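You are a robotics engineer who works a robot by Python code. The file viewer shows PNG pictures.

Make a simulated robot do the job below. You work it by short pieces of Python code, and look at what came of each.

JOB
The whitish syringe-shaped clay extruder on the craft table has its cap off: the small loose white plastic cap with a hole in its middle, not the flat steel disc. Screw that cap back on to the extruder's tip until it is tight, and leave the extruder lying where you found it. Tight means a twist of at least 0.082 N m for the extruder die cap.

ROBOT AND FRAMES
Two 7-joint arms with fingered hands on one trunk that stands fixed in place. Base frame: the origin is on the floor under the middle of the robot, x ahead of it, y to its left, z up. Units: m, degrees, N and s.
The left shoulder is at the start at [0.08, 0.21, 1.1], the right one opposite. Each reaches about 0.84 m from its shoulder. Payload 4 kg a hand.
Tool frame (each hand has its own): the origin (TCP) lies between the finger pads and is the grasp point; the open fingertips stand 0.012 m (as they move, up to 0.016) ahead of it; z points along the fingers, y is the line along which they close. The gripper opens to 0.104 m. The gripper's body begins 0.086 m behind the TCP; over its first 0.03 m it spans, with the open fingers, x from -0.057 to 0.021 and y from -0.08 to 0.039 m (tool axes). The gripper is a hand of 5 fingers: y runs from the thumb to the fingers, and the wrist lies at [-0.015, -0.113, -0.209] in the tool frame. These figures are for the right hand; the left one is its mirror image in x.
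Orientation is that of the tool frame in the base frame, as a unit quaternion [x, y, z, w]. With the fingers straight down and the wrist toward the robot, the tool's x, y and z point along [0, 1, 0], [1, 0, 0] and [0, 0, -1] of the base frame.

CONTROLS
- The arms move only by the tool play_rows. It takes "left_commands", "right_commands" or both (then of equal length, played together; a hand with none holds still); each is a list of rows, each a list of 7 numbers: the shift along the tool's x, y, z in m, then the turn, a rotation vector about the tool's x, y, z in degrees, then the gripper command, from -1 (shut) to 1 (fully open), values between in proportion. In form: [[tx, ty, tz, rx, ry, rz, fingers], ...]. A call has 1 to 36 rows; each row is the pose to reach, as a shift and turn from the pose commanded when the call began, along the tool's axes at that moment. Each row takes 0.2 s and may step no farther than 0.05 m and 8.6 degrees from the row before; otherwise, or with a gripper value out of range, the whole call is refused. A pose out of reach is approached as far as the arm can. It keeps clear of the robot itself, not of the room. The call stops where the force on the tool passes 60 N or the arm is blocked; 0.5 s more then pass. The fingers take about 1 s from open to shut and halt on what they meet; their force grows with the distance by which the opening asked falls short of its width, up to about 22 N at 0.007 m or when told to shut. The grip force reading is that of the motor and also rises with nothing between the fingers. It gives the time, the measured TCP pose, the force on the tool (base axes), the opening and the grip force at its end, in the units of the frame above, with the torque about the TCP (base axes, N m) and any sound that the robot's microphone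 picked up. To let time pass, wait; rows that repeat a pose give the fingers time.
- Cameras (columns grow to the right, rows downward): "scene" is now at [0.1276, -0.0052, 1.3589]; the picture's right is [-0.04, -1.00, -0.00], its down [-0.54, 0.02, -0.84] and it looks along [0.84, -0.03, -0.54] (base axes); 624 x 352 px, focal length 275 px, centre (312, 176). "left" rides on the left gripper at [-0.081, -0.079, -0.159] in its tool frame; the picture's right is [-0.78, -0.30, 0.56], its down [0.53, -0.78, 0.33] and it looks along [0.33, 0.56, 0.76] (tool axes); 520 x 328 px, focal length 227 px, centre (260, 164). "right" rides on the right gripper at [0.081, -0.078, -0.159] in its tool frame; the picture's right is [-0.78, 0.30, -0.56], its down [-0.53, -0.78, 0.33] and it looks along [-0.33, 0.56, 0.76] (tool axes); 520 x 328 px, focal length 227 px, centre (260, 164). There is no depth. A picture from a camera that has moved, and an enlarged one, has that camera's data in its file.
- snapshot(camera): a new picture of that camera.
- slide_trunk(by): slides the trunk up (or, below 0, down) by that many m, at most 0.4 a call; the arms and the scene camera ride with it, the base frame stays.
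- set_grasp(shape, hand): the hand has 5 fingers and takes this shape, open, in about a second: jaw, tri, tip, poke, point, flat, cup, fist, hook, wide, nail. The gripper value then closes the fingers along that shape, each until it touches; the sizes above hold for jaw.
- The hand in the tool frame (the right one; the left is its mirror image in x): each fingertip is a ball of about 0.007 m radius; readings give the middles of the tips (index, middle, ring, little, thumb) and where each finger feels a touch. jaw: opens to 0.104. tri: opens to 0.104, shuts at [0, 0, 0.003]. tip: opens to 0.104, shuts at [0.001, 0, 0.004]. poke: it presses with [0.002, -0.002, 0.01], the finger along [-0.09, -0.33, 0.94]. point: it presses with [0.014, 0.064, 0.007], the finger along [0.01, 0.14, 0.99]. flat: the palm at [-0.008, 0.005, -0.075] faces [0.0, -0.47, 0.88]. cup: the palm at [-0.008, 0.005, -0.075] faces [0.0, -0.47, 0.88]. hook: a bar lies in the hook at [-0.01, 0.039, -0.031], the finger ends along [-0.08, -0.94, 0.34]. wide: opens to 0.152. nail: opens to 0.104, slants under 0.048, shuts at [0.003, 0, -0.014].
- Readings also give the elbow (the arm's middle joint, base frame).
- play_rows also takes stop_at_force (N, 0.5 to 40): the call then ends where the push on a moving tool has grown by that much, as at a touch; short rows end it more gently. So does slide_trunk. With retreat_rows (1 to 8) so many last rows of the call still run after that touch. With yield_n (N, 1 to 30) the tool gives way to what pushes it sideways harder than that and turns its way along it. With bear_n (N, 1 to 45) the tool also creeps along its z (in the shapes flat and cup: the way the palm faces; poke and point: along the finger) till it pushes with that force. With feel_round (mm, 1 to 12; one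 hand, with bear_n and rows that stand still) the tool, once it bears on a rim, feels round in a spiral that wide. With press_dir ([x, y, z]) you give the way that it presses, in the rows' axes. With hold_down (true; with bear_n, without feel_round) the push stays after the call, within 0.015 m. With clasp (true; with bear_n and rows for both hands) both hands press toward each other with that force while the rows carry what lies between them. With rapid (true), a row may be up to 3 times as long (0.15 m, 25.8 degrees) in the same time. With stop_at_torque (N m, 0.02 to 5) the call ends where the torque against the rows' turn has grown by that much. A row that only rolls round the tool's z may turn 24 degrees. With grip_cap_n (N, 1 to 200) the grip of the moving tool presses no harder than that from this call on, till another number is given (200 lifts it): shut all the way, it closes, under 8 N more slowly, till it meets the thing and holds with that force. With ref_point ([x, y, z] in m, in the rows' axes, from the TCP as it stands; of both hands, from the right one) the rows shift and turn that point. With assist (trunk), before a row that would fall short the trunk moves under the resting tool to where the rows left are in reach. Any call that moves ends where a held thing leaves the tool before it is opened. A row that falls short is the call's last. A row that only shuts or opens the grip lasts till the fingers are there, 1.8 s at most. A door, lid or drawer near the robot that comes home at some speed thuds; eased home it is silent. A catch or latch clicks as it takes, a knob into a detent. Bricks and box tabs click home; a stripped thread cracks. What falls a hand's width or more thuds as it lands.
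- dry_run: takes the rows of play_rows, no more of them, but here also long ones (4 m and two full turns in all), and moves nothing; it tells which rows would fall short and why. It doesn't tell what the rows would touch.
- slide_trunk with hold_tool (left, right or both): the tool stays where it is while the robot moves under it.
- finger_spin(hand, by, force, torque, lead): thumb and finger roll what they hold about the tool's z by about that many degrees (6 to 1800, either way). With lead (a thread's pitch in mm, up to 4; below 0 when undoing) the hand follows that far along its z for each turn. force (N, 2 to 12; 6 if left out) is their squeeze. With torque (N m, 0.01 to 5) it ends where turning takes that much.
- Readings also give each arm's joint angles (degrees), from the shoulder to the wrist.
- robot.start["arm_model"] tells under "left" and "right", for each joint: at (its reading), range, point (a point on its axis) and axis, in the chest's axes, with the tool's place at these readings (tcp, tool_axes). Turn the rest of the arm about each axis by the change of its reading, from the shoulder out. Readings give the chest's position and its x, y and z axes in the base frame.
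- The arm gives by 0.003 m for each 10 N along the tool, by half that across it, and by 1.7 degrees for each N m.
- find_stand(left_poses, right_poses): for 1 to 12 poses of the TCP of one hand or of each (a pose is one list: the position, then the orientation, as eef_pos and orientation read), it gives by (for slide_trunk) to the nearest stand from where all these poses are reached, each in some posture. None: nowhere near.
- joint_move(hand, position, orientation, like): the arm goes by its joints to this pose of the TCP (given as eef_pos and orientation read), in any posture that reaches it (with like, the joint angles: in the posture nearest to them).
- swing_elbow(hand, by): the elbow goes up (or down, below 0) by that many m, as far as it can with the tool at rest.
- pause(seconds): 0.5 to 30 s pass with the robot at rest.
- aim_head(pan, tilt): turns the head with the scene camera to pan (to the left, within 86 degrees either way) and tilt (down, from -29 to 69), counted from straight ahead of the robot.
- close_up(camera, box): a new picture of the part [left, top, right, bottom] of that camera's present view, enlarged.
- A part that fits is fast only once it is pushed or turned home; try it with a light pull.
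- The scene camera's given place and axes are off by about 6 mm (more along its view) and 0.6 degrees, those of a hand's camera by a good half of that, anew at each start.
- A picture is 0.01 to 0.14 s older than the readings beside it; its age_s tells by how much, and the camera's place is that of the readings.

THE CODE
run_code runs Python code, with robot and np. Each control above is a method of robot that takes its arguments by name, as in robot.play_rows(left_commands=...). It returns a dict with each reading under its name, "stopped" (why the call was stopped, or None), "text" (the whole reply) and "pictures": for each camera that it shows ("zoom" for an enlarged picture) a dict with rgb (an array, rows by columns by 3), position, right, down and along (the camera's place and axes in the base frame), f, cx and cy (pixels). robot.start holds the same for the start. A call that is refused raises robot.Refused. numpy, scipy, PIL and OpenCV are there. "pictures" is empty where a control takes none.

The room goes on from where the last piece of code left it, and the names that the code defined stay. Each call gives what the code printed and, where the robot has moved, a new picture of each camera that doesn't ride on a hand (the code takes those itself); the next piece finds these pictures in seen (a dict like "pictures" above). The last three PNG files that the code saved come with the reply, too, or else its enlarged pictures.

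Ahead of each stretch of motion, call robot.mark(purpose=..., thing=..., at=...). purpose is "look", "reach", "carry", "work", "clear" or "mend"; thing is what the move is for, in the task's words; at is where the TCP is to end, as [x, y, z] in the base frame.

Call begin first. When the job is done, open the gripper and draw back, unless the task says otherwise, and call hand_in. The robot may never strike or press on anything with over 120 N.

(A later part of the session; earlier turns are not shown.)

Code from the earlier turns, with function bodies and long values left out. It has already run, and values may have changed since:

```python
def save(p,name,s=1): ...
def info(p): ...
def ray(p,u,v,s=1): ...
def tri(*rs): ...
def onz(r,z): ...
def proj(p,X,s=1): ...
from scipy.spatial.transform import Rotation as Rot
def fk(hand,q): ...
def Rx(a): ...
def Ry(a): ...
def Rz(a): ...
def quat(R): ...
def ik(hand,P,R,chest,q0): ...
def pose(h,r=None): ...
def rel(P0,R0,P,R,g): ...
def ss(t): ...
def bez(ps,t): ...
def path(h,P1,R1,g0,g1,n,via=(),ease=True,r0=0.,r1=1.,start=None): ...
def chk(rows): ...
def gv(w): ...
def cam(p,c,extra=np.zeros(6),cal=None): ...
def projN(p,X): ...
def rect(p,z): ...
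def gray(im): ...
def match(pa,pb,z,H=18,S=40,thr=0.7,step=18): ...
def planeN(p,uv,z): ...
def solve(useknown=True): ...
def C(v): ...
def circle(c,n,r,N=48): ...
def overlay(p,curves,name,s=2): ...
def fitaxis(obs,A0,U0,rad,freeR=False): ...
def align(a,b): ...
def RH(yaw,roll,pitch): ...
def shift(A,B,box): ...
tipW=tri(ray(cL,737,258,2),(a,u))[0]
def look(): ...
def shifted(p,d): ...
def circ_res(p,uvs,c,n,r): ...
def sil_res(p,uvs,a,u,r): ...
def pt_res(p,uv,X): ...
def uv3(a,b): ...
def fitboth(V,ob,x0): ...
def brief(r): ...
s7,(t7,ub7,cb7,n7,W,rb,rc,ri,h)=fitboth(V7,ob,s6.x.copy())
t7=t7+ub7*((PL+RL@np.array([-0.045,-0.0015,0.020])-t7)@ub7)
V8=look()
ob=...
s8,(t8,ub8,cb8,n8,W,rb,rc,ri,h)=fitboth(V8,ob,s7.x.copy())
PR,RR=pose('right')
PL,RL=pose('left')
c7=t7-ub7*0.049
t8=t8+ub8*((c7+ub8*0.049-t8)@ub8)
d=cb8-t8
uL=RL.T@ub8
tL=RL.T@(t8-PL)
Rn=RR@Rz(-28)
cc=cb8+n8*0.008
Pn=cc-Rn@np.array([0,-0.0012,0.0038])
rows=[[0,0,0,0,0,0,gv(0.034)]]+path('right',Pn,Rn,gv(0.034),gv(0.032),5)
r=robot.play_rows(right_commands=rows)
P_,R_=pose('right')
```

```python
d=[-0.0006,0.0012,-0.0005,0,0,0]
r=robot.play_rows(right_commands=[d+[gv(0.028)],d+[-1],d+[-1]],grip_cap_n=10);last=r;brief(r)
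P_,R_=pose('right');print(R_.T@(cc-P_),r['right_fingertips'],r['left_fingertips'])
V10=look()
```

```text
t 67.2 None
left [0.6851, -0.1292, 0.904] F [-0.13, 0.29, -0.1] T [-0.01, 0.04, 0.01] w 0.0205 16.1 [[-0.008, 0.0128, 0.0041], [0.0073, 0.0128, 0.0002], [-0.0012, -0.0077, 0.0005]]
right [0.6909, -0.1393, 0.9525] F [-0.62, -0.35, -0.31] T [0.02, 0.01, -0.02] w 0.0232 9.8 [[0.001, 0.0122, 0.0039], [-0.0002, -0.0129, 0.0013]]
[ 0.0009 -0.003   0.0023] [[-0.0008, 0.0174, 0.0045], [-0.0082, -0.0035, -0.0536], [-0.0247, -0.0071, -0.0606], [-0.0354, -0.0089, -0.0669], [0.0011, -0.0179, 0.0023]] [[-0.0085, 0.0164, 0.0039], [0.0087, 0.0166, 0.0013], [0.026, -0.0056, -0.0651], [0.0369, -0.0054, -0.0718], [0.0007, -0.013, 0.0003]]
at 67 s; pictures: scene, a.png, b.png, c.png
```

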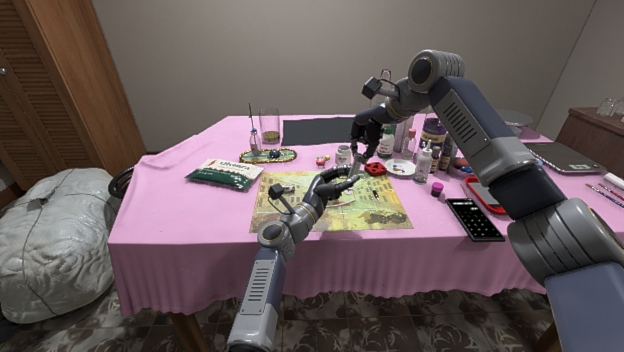

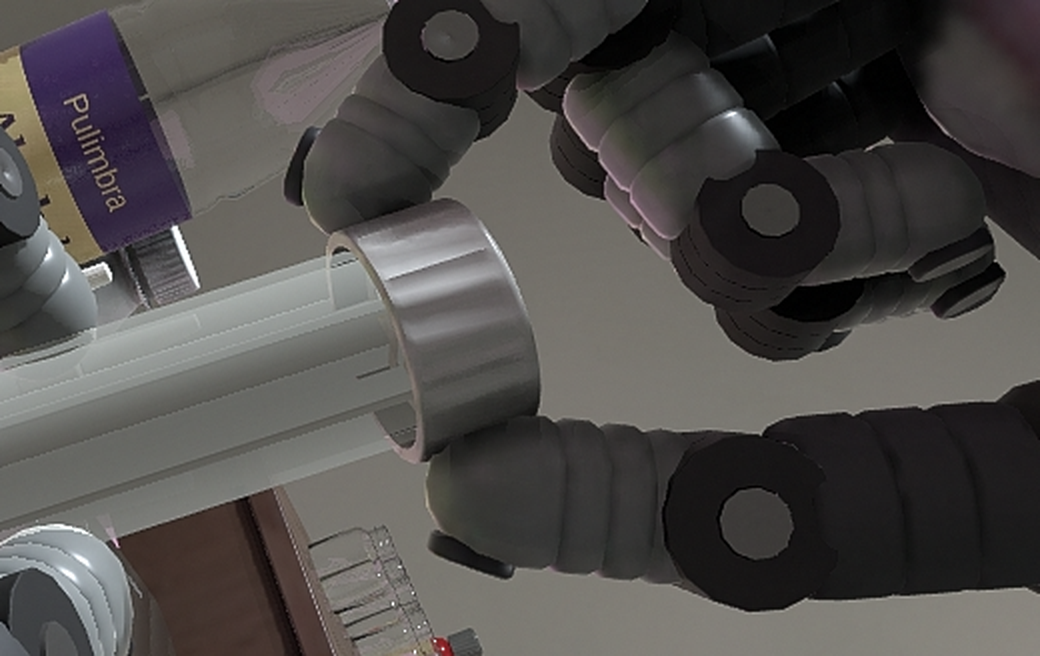

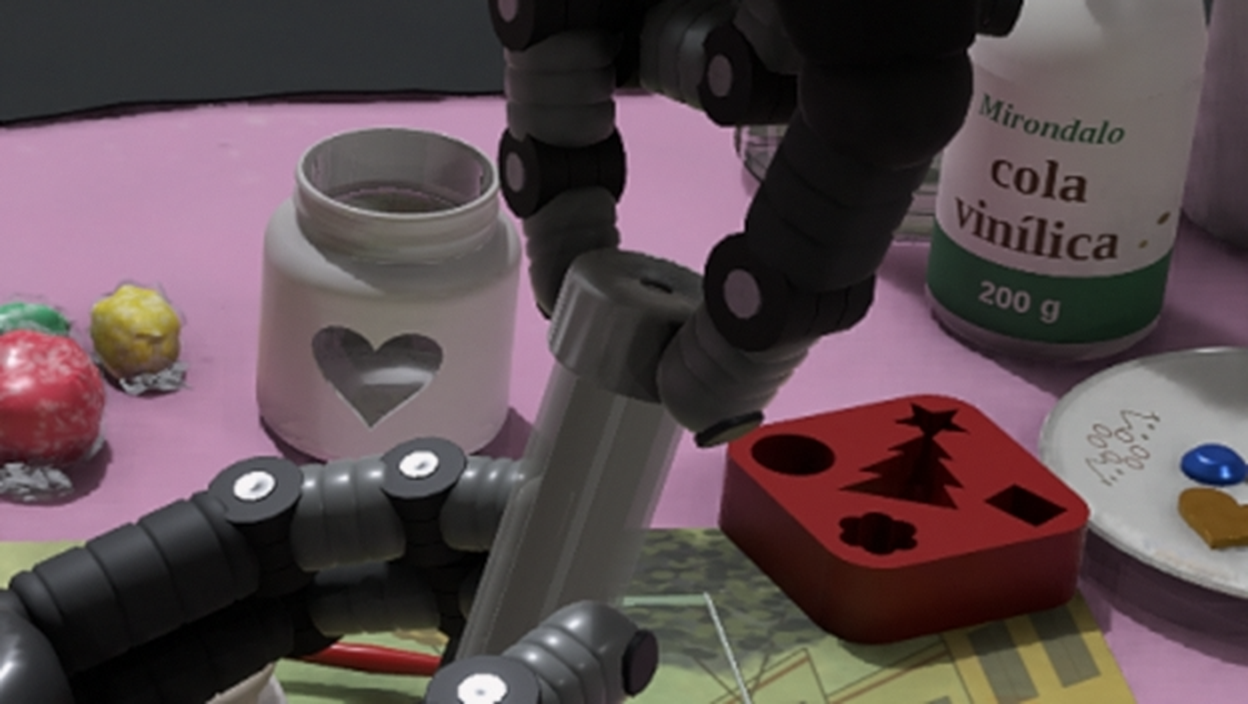

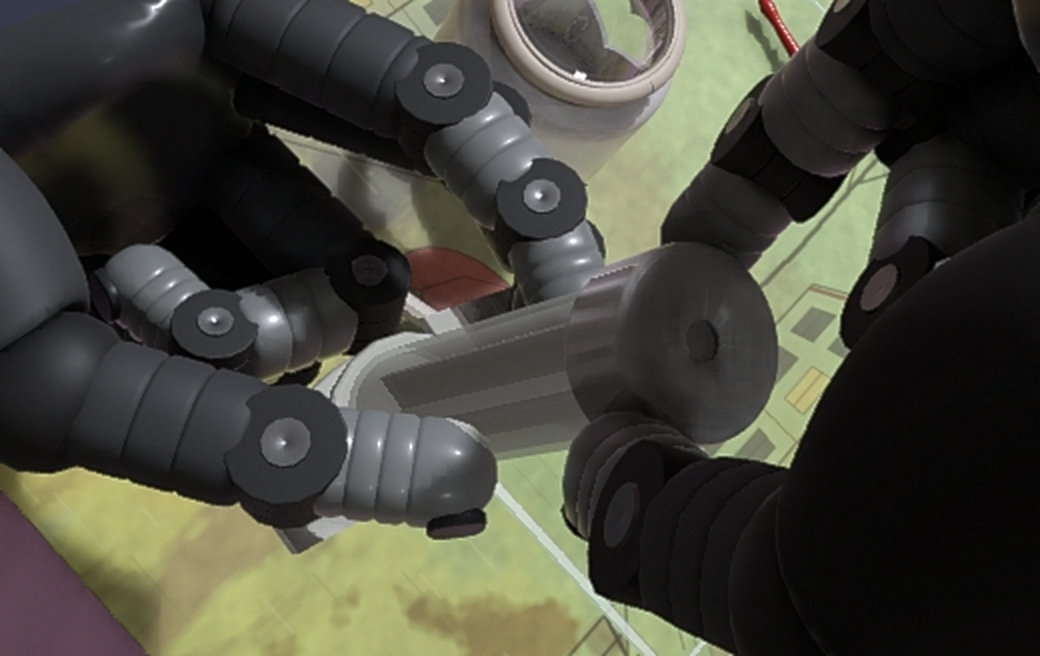

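```python
PR,RR=pose('right');PL,RL=pose('left')
cL_=np.array([0,-0.0001,-0.0019]);cW=PL+RL@cL_
ccn=cc+np.array([0.0005,0.0005,0]);Ld=np.linalg.norm(ccn-cW);u0=(ccn-cW)/Ld
uf=-RR[:,2];cWf=ccn-uf*Ld
uLf=np.array([-1,-0.025,0.02]);uLf/=np.linalg.norm(uLf)
RLf=align(RL@uLf,uf)@RL;PLf=cWf-RLf@np.array([0,-0.0001,-0.0015])
print(u0,Ld,PLf-PL,Rot.from_matrix(RL.T@RLf).as_rotvec(degrees=True))
rows=[[0,0,0,0,0,0,-1]]*2+path('left',PLf,RLf,-1,-1,9)
print(chk(rows),robot.dry_run(left_commands=rows)['text'].split('\n')[0])
robot.mark(purpose='mend',thing='clay extruder',at=PLf.tolist())
r=robot.play_rows(left_commands=rows,grip_cap_n=3);last=r;brief(r)
print(pose('left')[0]-PLf,r['right_fingertips'],r['left_fingertips'])
def look2():
    Lz=robot.close_up(camera='left',box=[235,155,365,255])['pictures']['zoom']
    c=proj(cam(robot.snapshot(camera='scene')['pictures']['scene'],'scene'),tipW-[0,0,0.035])
    Sz=robot.close_up(camera='scene',box=[int(c[0]-45),int(c[1]-28),int(c[0]+45),int(c[1]+28)])['pictures']['zoom']
    Rz_=robot.close_up(camera='right',box=[165,155,295,255])['pictures']['zoom']
    save(Lz,'a.png',2);save(Sz,'b.png',2);save(Rz_,'c.png',2)
    return cam(Lz,'left'),cam(Sz,'scene'),cam(Rz_,'right')
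V11=look2()
```

```text
[ 0.0715 -0.2346  0.9695] 0.048357715173973165 [ 0.0007 -0.0032 -0.0015] [-0.6466 25.4756 -0.4864]
(np.float64(0.0005), np.float64(3.53)) every row is in reach
t 69.7 None
left [0.6835, -0.1323, 0.9039] F [0.8, 0.6, 0.7] T [0.02, -0.02, -0.03] w 0.0213 3.0 [[-0.0091, 0.0121, 0.0014], [0.008, 0.0126, 0.0012], [-0.0011, -0.0074, 0.0018]]
right [0.6909, -0.1393, 0.9522] F [-0.1, 0.6, -0.2] T [0.0, 0.0, -0.02] w 0.0228 10.0 [[0.0011, 0.0117, 0.0028], [-0.0013, -0.0131, 0.0018]]
[-0.0023  0.0001  0.0014] [[-0.0008, 0.0174, 0.0045], [-0.0078, -0.0018, -0.0594], [-0.0258, -0.0047, -0.0649], [-0.0373, -0.0057, -0.0708], [0.0003, -0.0182, 0.0019]] [[-0.0095, 0.0175, 0.005], [0.008, 0.0168, 0.0032], [0.0249, -0.0054, -0.0613], [0.036, -0.0074, -0.0671], [-0.0007, -0.0139, 0.002]]
at 70 s; pictures: scene, a.png, b.png, c.png
```

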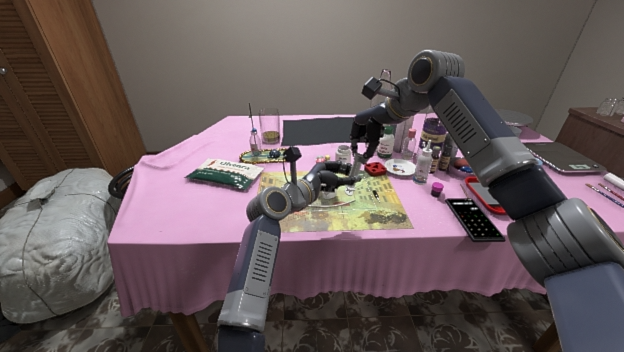

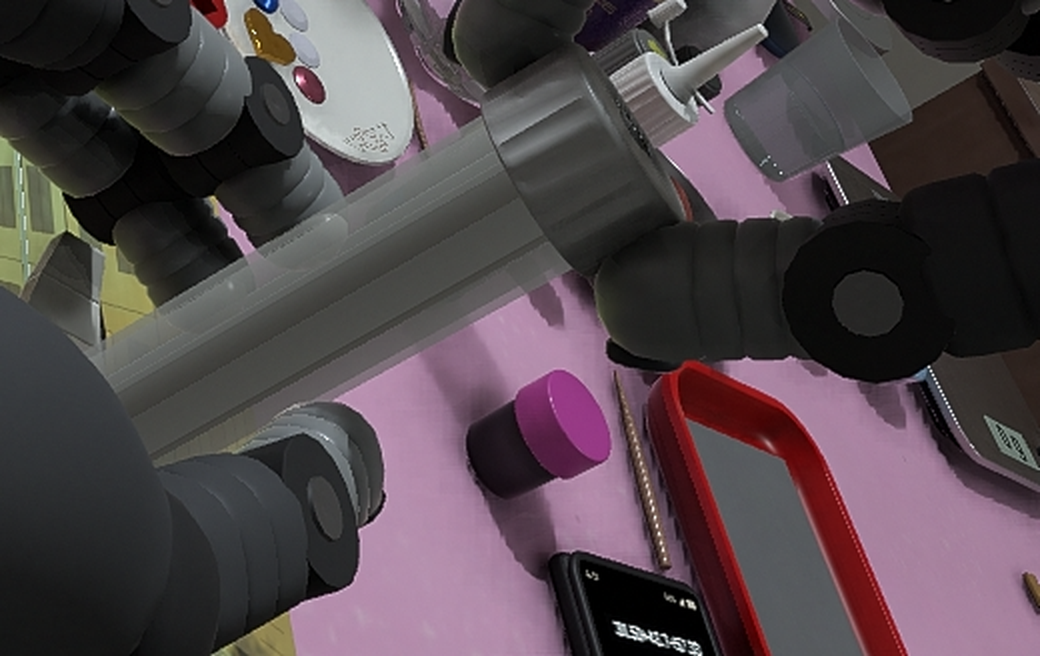

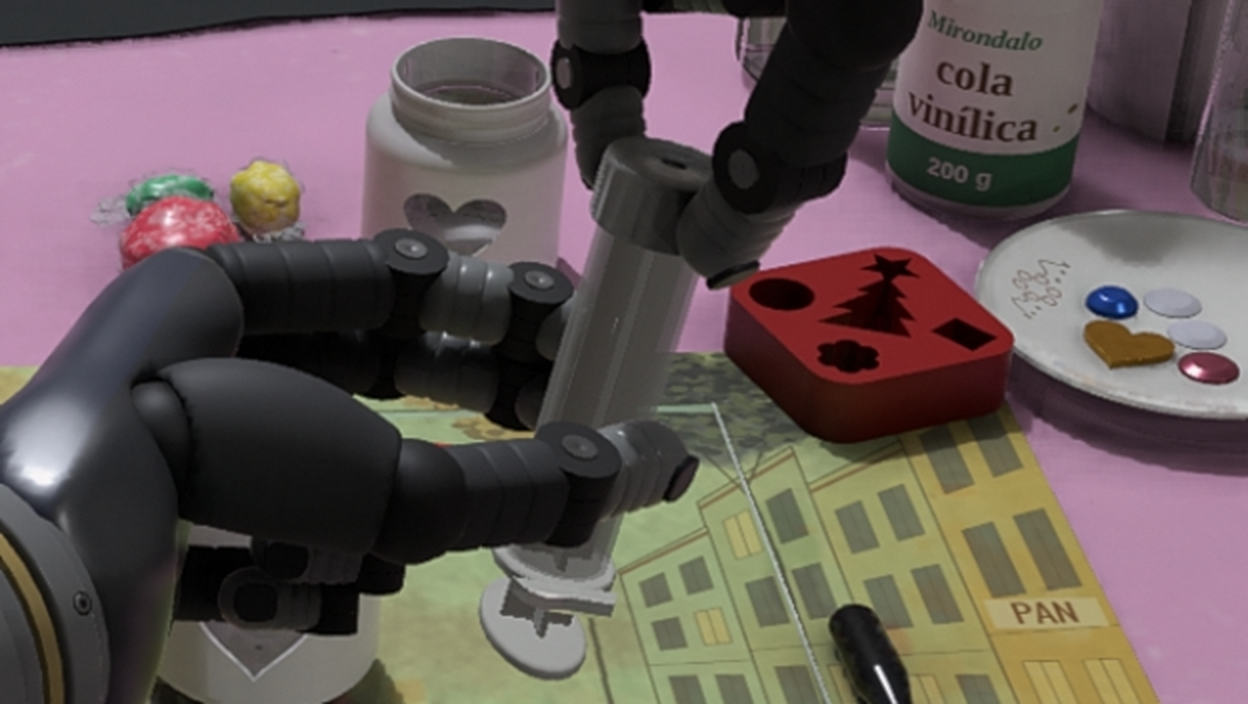

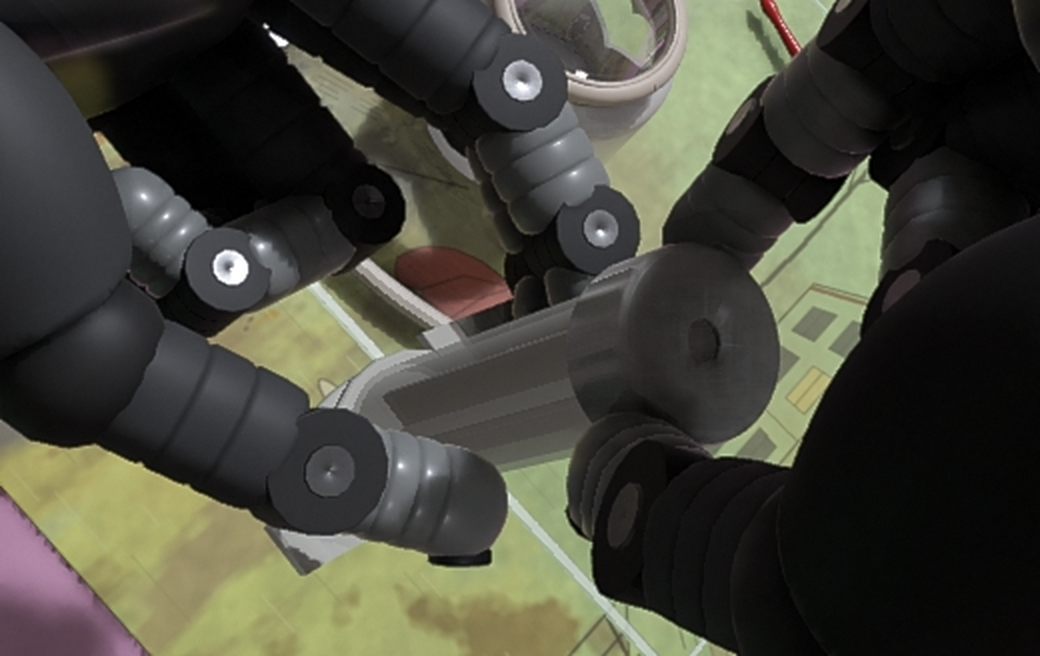

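```python
PL,RL=pose('left');PR,RR=pose('right')
a,u,rr,res=fitaxis([(V11[0],[(110,337),(400,162),(470,124),(320,399),(450,332),(560,275)]),(V11[1],[(596,240),(565,330),(538,425),(694,280),(672,355),(651,415)])],np.array([0.686,-0.135,0.925]),uf,0.0103,True)
print(a,u,res);uL=RL.T@u;aL=RL.T@(a-PL);print(uL,aL-uL*aL[0]/uL[0],RR.T@u)
robot.mark(purpose='work',thing='clay extruder',at=PL.tolist())
r=robot.play_rows(left_commands=[[0,0,0,0,0,0,-1]]*2,grip_cap_n=20);last=r;brief(r)
print(r['right_fingertips'],r['left_fingertips'])
V12=look2()
```

```text
[ 0.6846 -0.1313  0.9257] [ 0.0809 -0.2072  0.9749] [-0.2  0.3  0.  -0.3  0.1  0.3 -0.3  0.3 -0.1 -0.2  0.2 -0.1 -0.1 -0.1
  0.1  0.  -0. ]
[-0.9976 -0.0077  0.0694] [ 0.      0.0001 -0.0056] [-0.0543  0.0044 -0.9985]
t 70.6 None
left [0.6833, -0.1322, 0.9039] F [-0.53, 0.26, 0.23] T [-0.01, -0.01, -0.01] w 0.0177 20.1 [[-0.0084, 0.0112, 0.0012], [0.0082, 0.011, 0.001], [-0.0009, -0.0069, 0.0004]]
right [0.691, -0.1391, 0.9522] F [-0.08, 0.07, -0.02] T [0.03, -0.01, 0.01] w 0.0224 10.1 [[0.0014, 0.013, 0.0036], [-0.0012, -0.0136, 0.0023]]
[[-0.0008, 0.0174, 0.0045], [-0.0084, -0.0018, -0.0578], [-0.0258, -0.0047, -0.0649], [-0.0373, -0.0057, -0.0708], [0.0003, -0.0182, 0.0019]] [[-0.0079, 0.0155, 0.0038], [0.0074, 0.0144, 0.0023], [0.0255, -0.0046, -0.064], [0.0368, -0.0056, -0.0701], [-0.0009, -0.0122, 0.0024]]
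at 71 s; pictures: scene, a.png, b.png, c.png
```

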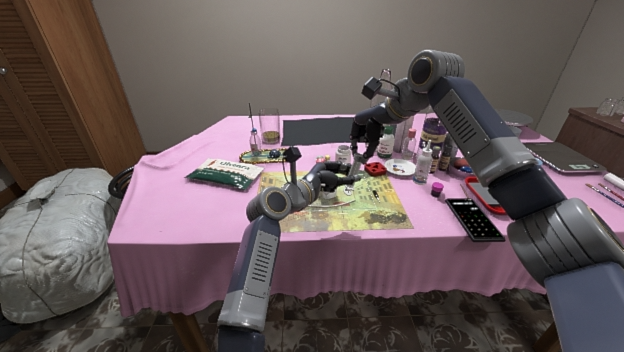

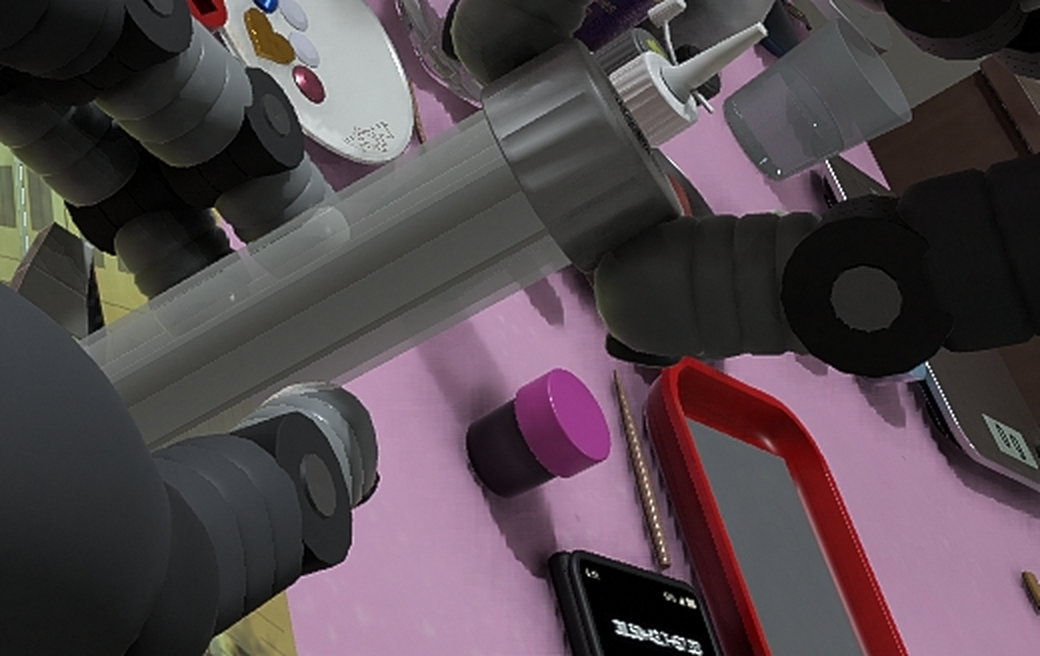

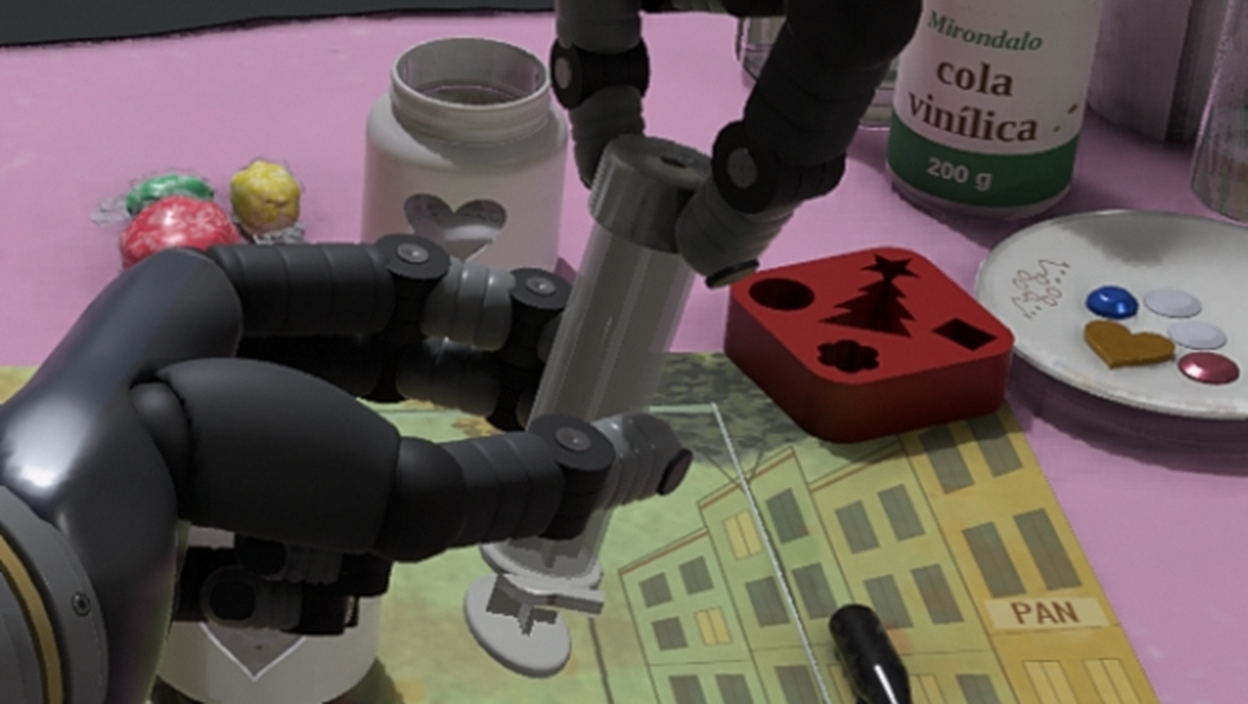

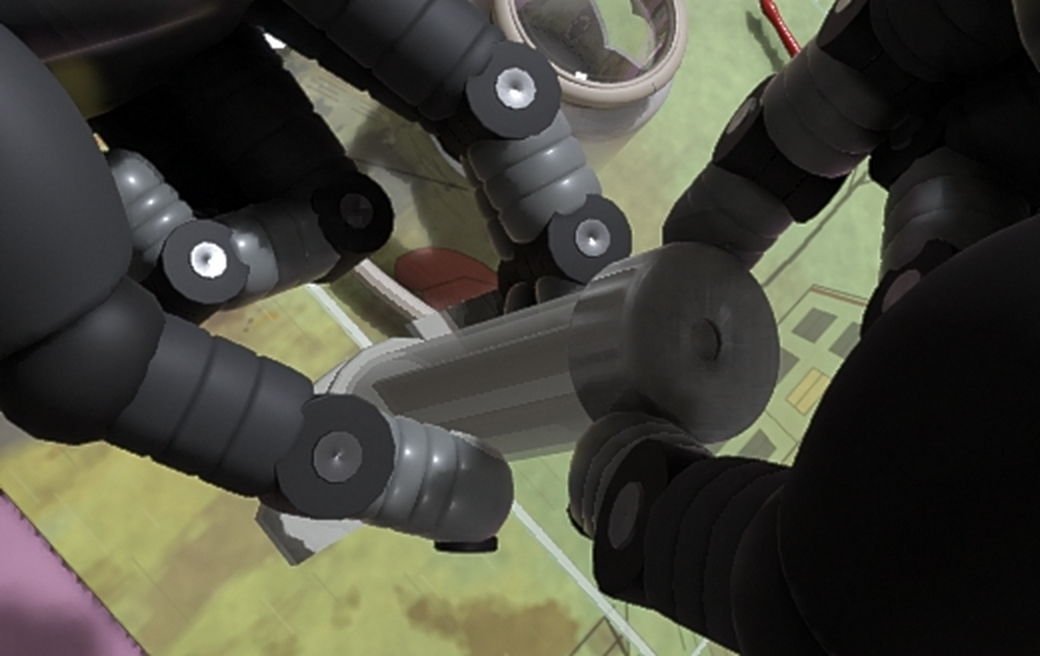

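```python
PL,RL=pose('left');PR,RR=pose('right')
a,u,rr,res=fitaxis([(V12[0],[(110,328),(400,155),(470,116),(320,389),(450,324),(560,268)]),(V12[1],[(592,240),(558,330),(528,425),(691,280),(666,355),(644,415)])],np.array([0.686,-0.135,0.925]),uf,0.0103,True)
print(a,u,res);uL=RL.T@u;aL=RL.T@(a-PL);print(uL,aL-uL*aL[0]/uL[0],RR.T@u)
ax=-(RR.T@u);pc=np.array([0.0,-0.0004,0.0032])
def turnrows(tot,step,ax,pc,lead=0.003):
    rows=[]
    for k in np.arange(step,tot+1e-6,step):
        Rr=Rot.from_rotvec(ax*k,degrees=True)
        rows.append([*map(float,pc-Rr.apply(pc)+ax*lead*k/360),*map(float,ax*k),-1])
    return rows
rows=turnrows(80,4,ax,pc)
t_=robot.dry_run(right_commands=rows)['text'].split('\n')[0];print(t_)
```

```text
[ 0.6847 -0.1303  0.9258] [ 0.0964 -0.2396  0.9661] [-0.4  0.2  0.1 -0.5  0.   0.4 -0.2  0.4  0.  -0.1  0.2  0.  -0.2 -0.1
  0.1  0.  -0. ]
[-0.9946  0.0047  0.1036] [ 0.      0.0003 -0.0072] [-0.0901  0.0078 -0.9959]
right hand would fall short: row 20 (row 20: joint 4 at its end (1 is at the shoulder); short by 0.002 m and 5.0 degrees; the last pose is in reach with the trunk moved by 0.05 m; with assist the robot looks for a place from which the rows are in reach)
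at 71 s; pictures: scene
```

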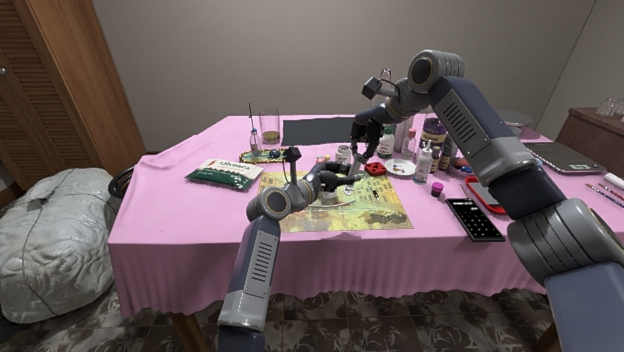

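```python
robot.mark(purpose='work',thing='white plastic cap',at=PR.tolist())
rows=turnrows(64,4,ax,pc)
r=robot.play_rows(right_commands=rows,stop_at_torque=0.07,grip_cap_n=14);last=r;brief(r)
P_,R_=pose('right');print(RR.T@(P_-PR),Rot.from_matrix(RR.T@R_).as_rotvec(degrees=True),r['right_joint angles']);print(r['text'].split('head pan')[-1])
print(r['right_fingertips'],r['left_fingertips'])
V13=look2()
```

```text
t 73.2 stopped in row 9 (right hand): the torque grew by the amount asked; the commanded pose is now the measured one
left [0.684, -0.1323, 0.9016] F [0.5, -2.1, -0.6] T [0.09, 0.02, -0.02] w 0.0125 20.3 [[-0.01, 0.0112, -0.0053], [0.0079, 0.0105, -0.0079], [0.0265, 0.006, -0.0373], [-0.0019, -0.0043, -0.0098]]
right [0.6914, -0.1392, 0.9527] F [-0.3, 1.4, 1.3] T [0.05, -0.01, 0.02] w 0.0217 13.9 [[0.0017, 0.0115, 0.0036], [0.0017, -0.0133, 0.0033]]
[-0.0002  0.0003 -0.0005] [ 2.5895 -0.3622 30.5407] [14.8, 97.3, -57.2, 43.5, 59.3, -88.0, 33.9]
, tilt: [-2.2, 32.7]
stopped in row 9 (right hand): the torque grew by the amount asked; the commanded pose is now the measured one
[[-0.0004, 0.0159, 0.0033], [-0.0084, -0.0018, -0.0578], [-0.0258, -0.0047, -0.0649], [-0.0373, -0.0057, -0.0708], [0.0023, -0.0176, 0.0032]] [[-0.0087, 0.0113, 0.0024], [0.009, 0.0074, 0.001], [0.0252, -0.0038, -0.0648], [0.0368, -0.0056, -0.0701], [-0.0004, -0.0048, -0.0003]]
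at 73 s; pictures: scene, a.png, b.png, c.png
```

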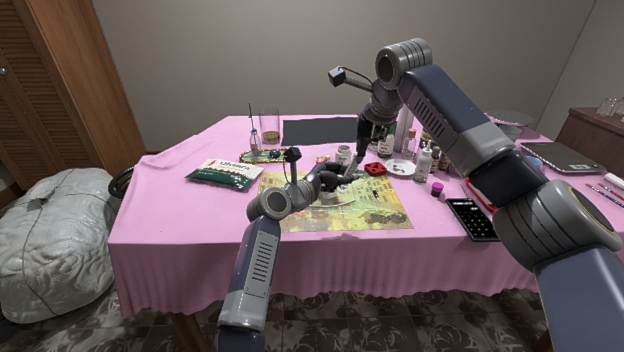

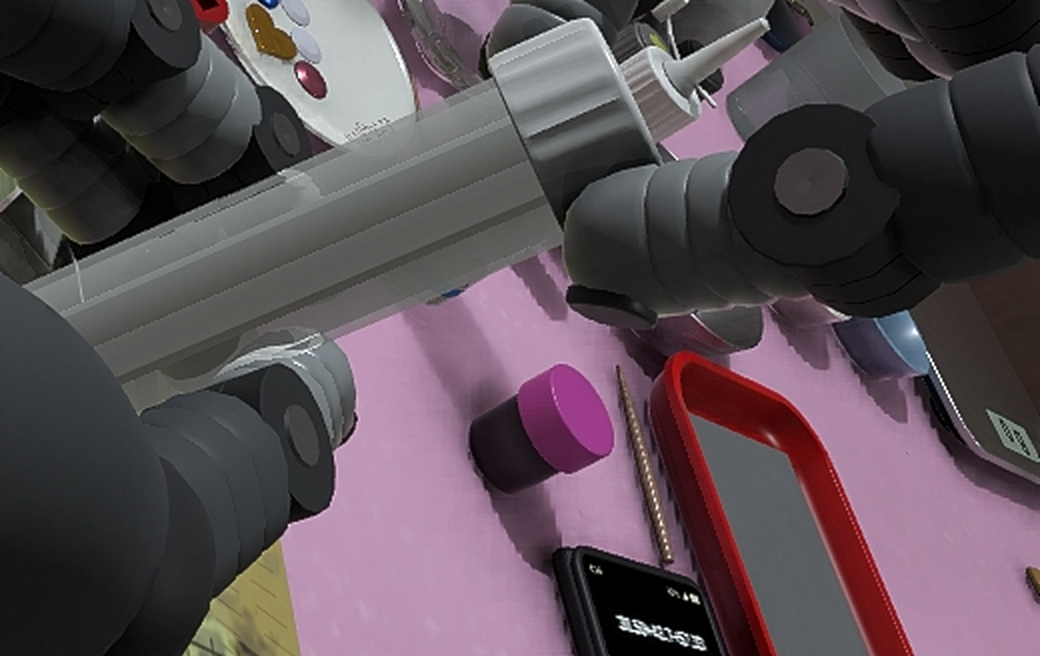

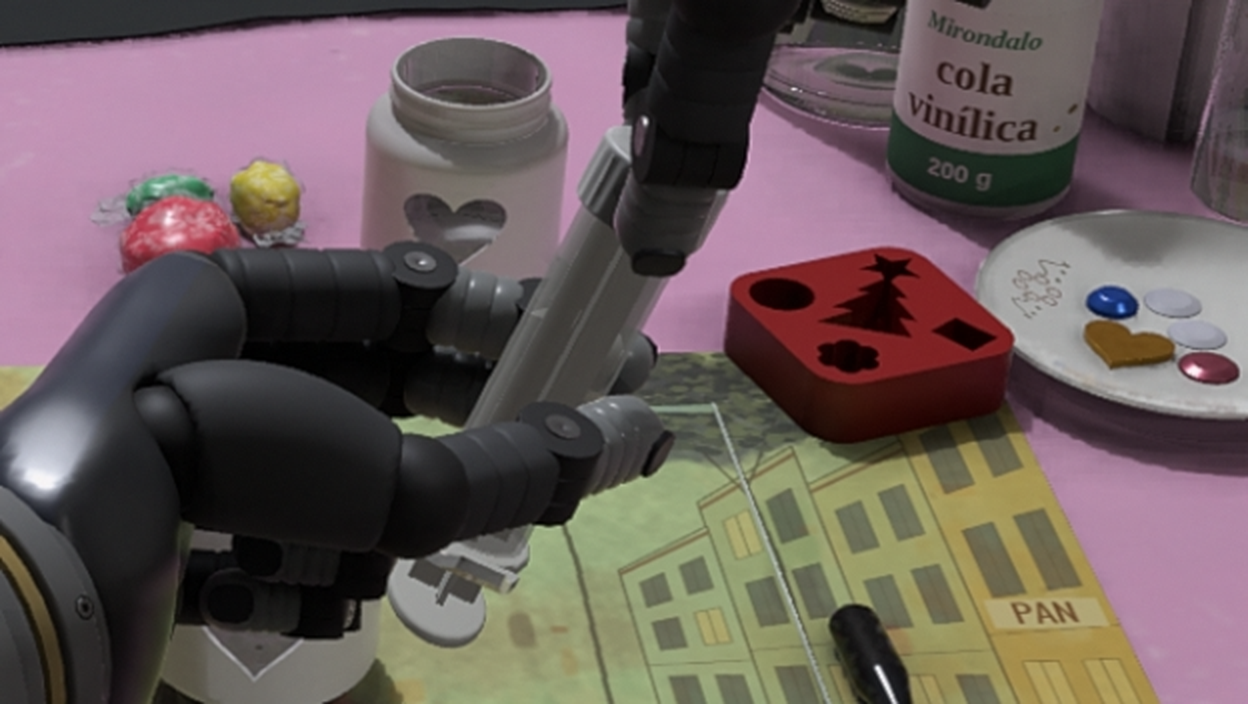

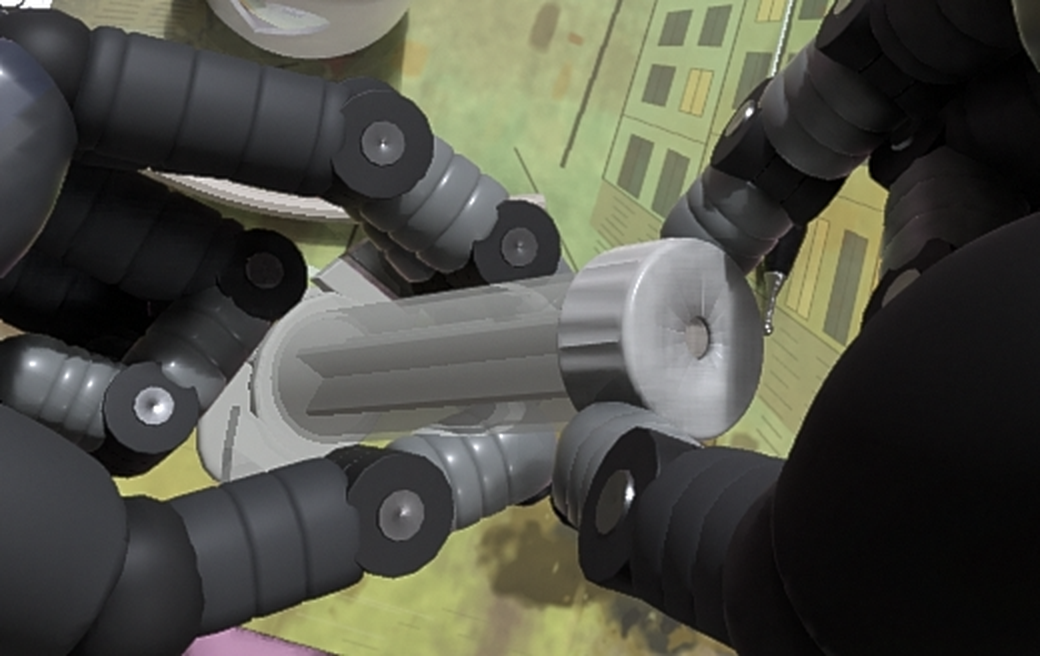

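```python
PL,RL=pose('left');PR,RR=pose('right')
a,u,rr,res=fitaxis([(V13[0],[(30,284),(350,141),(480,85),(360,329),(460,287),(550,248)]),(V13[1],[(578,215),(520,320),(468,418),(662,290),(612,380)]),(V13[2],[(400,295),(540,279),(380,441),(540,428)])],np.array([0.684,-0.125,0.925]),[0.1,-0.4,0.9],0.0103,True)
print(a,u,res);uL=RL.T@u;aL=RL.T@(a-PL);print('in left',uL,aL-uL*aL[0]/uL[0]);aR=RR.T@(a-PR);uR=RR.T@u;print('in right',uR,aR+uR*(0.003-aR[2])/uR[2])
for n_,(a_,b_) in {'iDIP':((284,133),(519,246)),'iPIP':((168,12),(383,143)),'tIP':((300,437),(404,515))}.items():
    X,e=tri(ray(V13[0],*a_,2),ray(V13[2],*b_,2));print(n_,RL.T@(X-PL),e)
Lf=robot.snapshot(camera='left')['pictures']['left'];save(Lf,'a.png',2)
Rf=robot.close_up(camera='right',box=[120,130,280,270])['pictures']['zoom'];save(Rf,'b.png',2)
Sf=robot.close_up(camera='scene',box=[318,155,372,195])['pictures']['zoom'];save(Sf,'c.png',2)
```

```text
[ 0.6871 -0.124   0.9251] [ 0.0677 -0.3939  0.9166] [-0.7 -0.3 -0.4  0.5  0.4  0.3 -0.   0.2  0.  -0.2 -0.1  0.9  0.3 -0.1
 -0.9  0.   0.1  0.  -0.1 -0. ]
in left [-0.9654 -0.0419  0.2575] [ 0.      0.0039 -0.0172]
in right [-0.2534  0.0082 -0.9673] [ 0.0036 -0.0026  0.003 ]
iDIP [-0.0175  0.0217 -0.0086] [0.0001, 0.0001]
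iPIP [-0.0198  0.03   -0.0326] [0.0006, 0.0006]
tIP [-0.0093 -0.0178 -0.0161] [0.0, 0.0]
at 73 s; pictures: a.png, b.png, c.png
```

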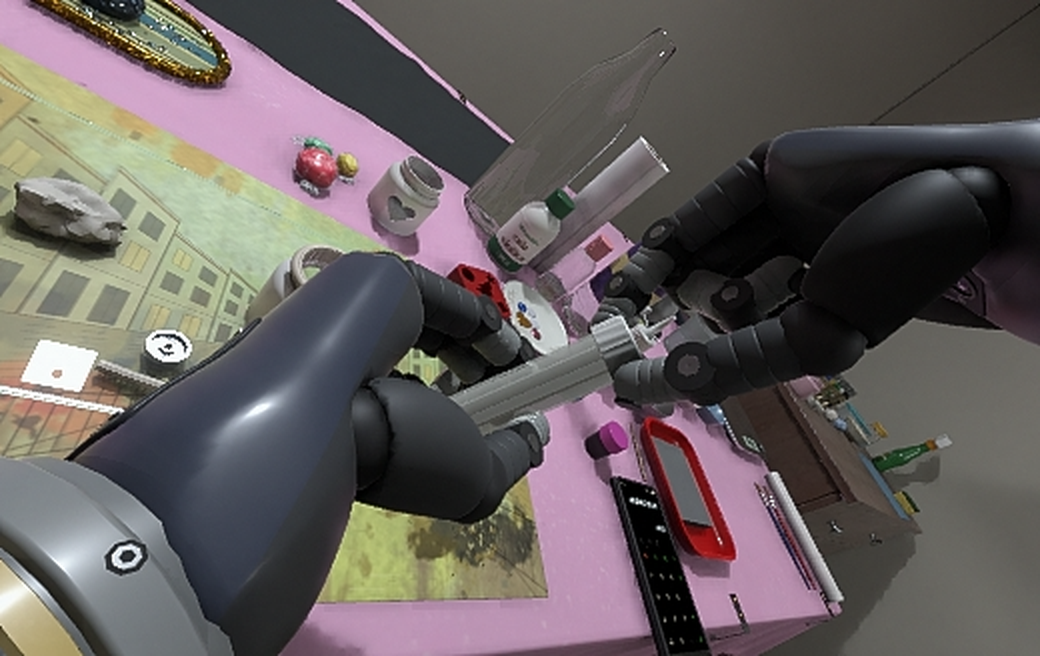

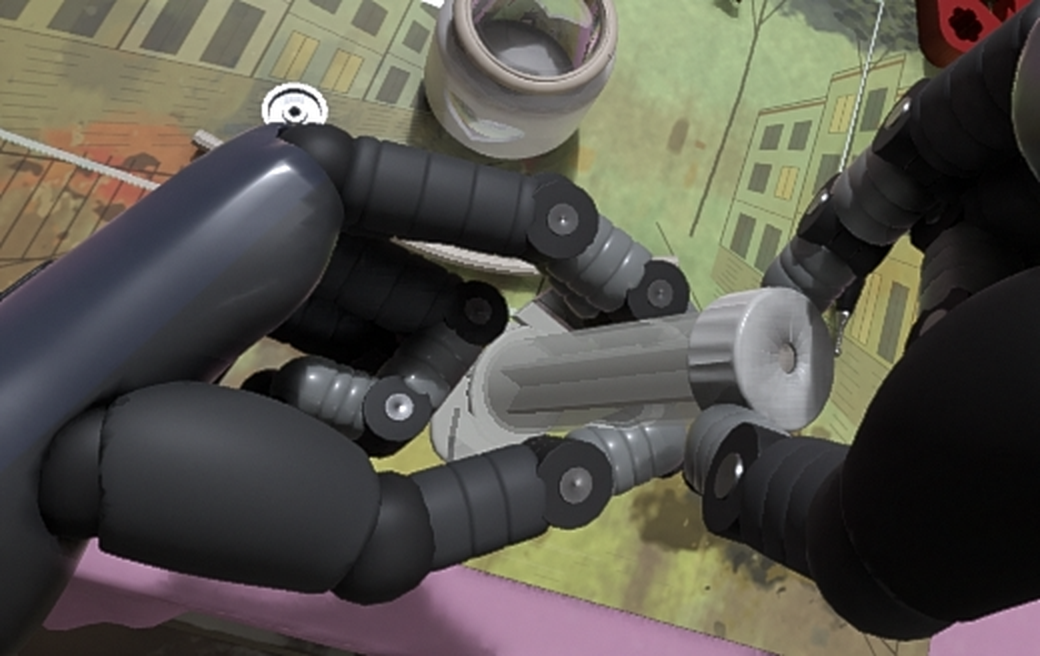

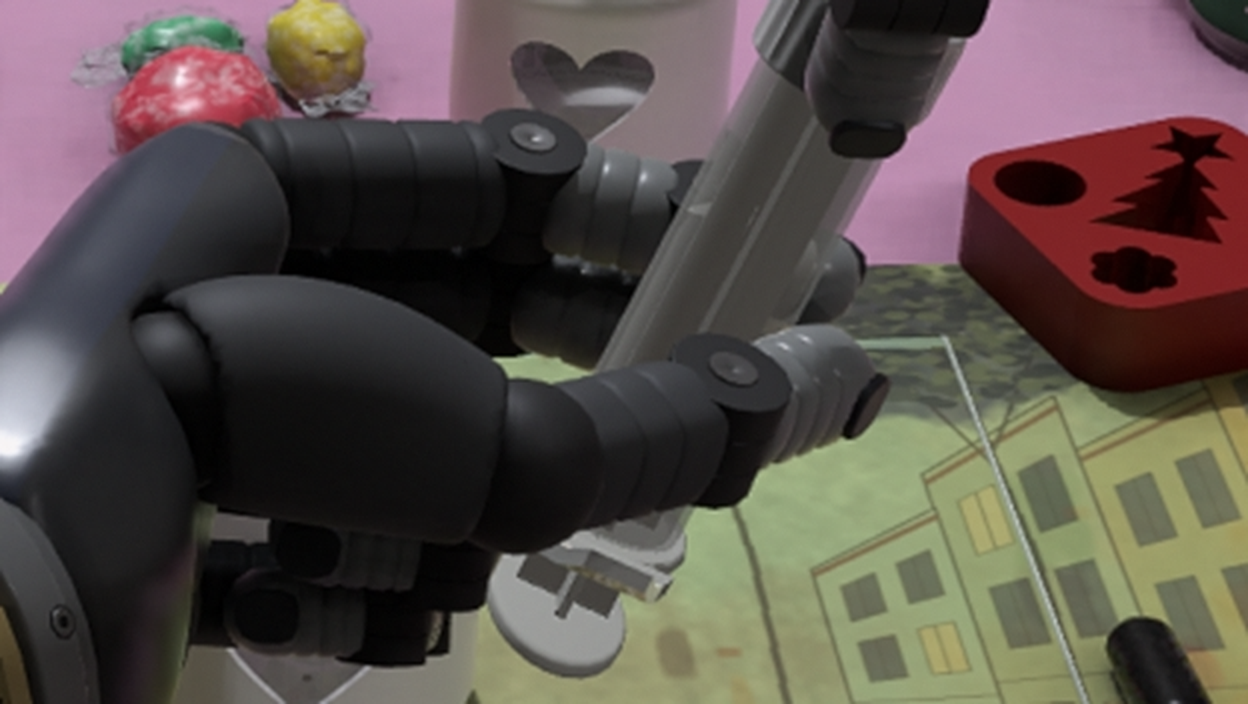

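```python
robot.mark(purpose='work',thing='white plastic cap',at=(PL-u*0.004).tolist())
rows=[rel(PL,RL,PL-u*k,RL,-1) for k in (0.0015,0.003,0.0045,0.0045,0.0045,0.0045)]
r=robot.play_rows(left_commands=rows,grip_cap_n=10);last=r;brief(r)
print(pose('left')[0]-PL,pose('right')[0]-PR,r['right_fingertips'],r['left_fingertips'])
V14=look2()
```

```text
t 74.9 None
left [0.6837, -0.1304, 0.8991] F [1.35, -2.03, 0.8] T [0.07, 0.03, 0.02] w 0.007 9.6 [[-0.0099, 0.0136, -0.0074], [0.0061, 0.0076, -0.0048], [0.036, 0.0151, -0.0339], [-0.001, -0.0052, -0.0092]]
right [0.6909, -0.1392, 0.9516] F [-1.35, 1.48, -0.06] T [0.02, 0.04, -0.01] w 0.0215 14.2 [[0.0009, 0.0123, 0.0032], [0.0005, -0.0131, 0.0029]]
[-0.0003  0.0019 -0.0025] [-0.0005  0.     -0.0011] [[-0.0004, 0.0159, 0.0033], [-0.0084, -0.0018, -0.0578], [-0.0258, -0.0047, -0.0649], [-0.0373, -0.0057, -0.0708], [0.0008, -0.0183, 0.0036]] [[-0.0085, 0.0118, 0.0042], [0.0091, 0.0053, 0.0008], [0.0253, -0.0035, -0.0662], [0.0368, -0.0056, -0.0701], [-0.0007, -0.005, 0.0008]]
at 75 s; pictures: scene, a.png, b.png, c.png
```

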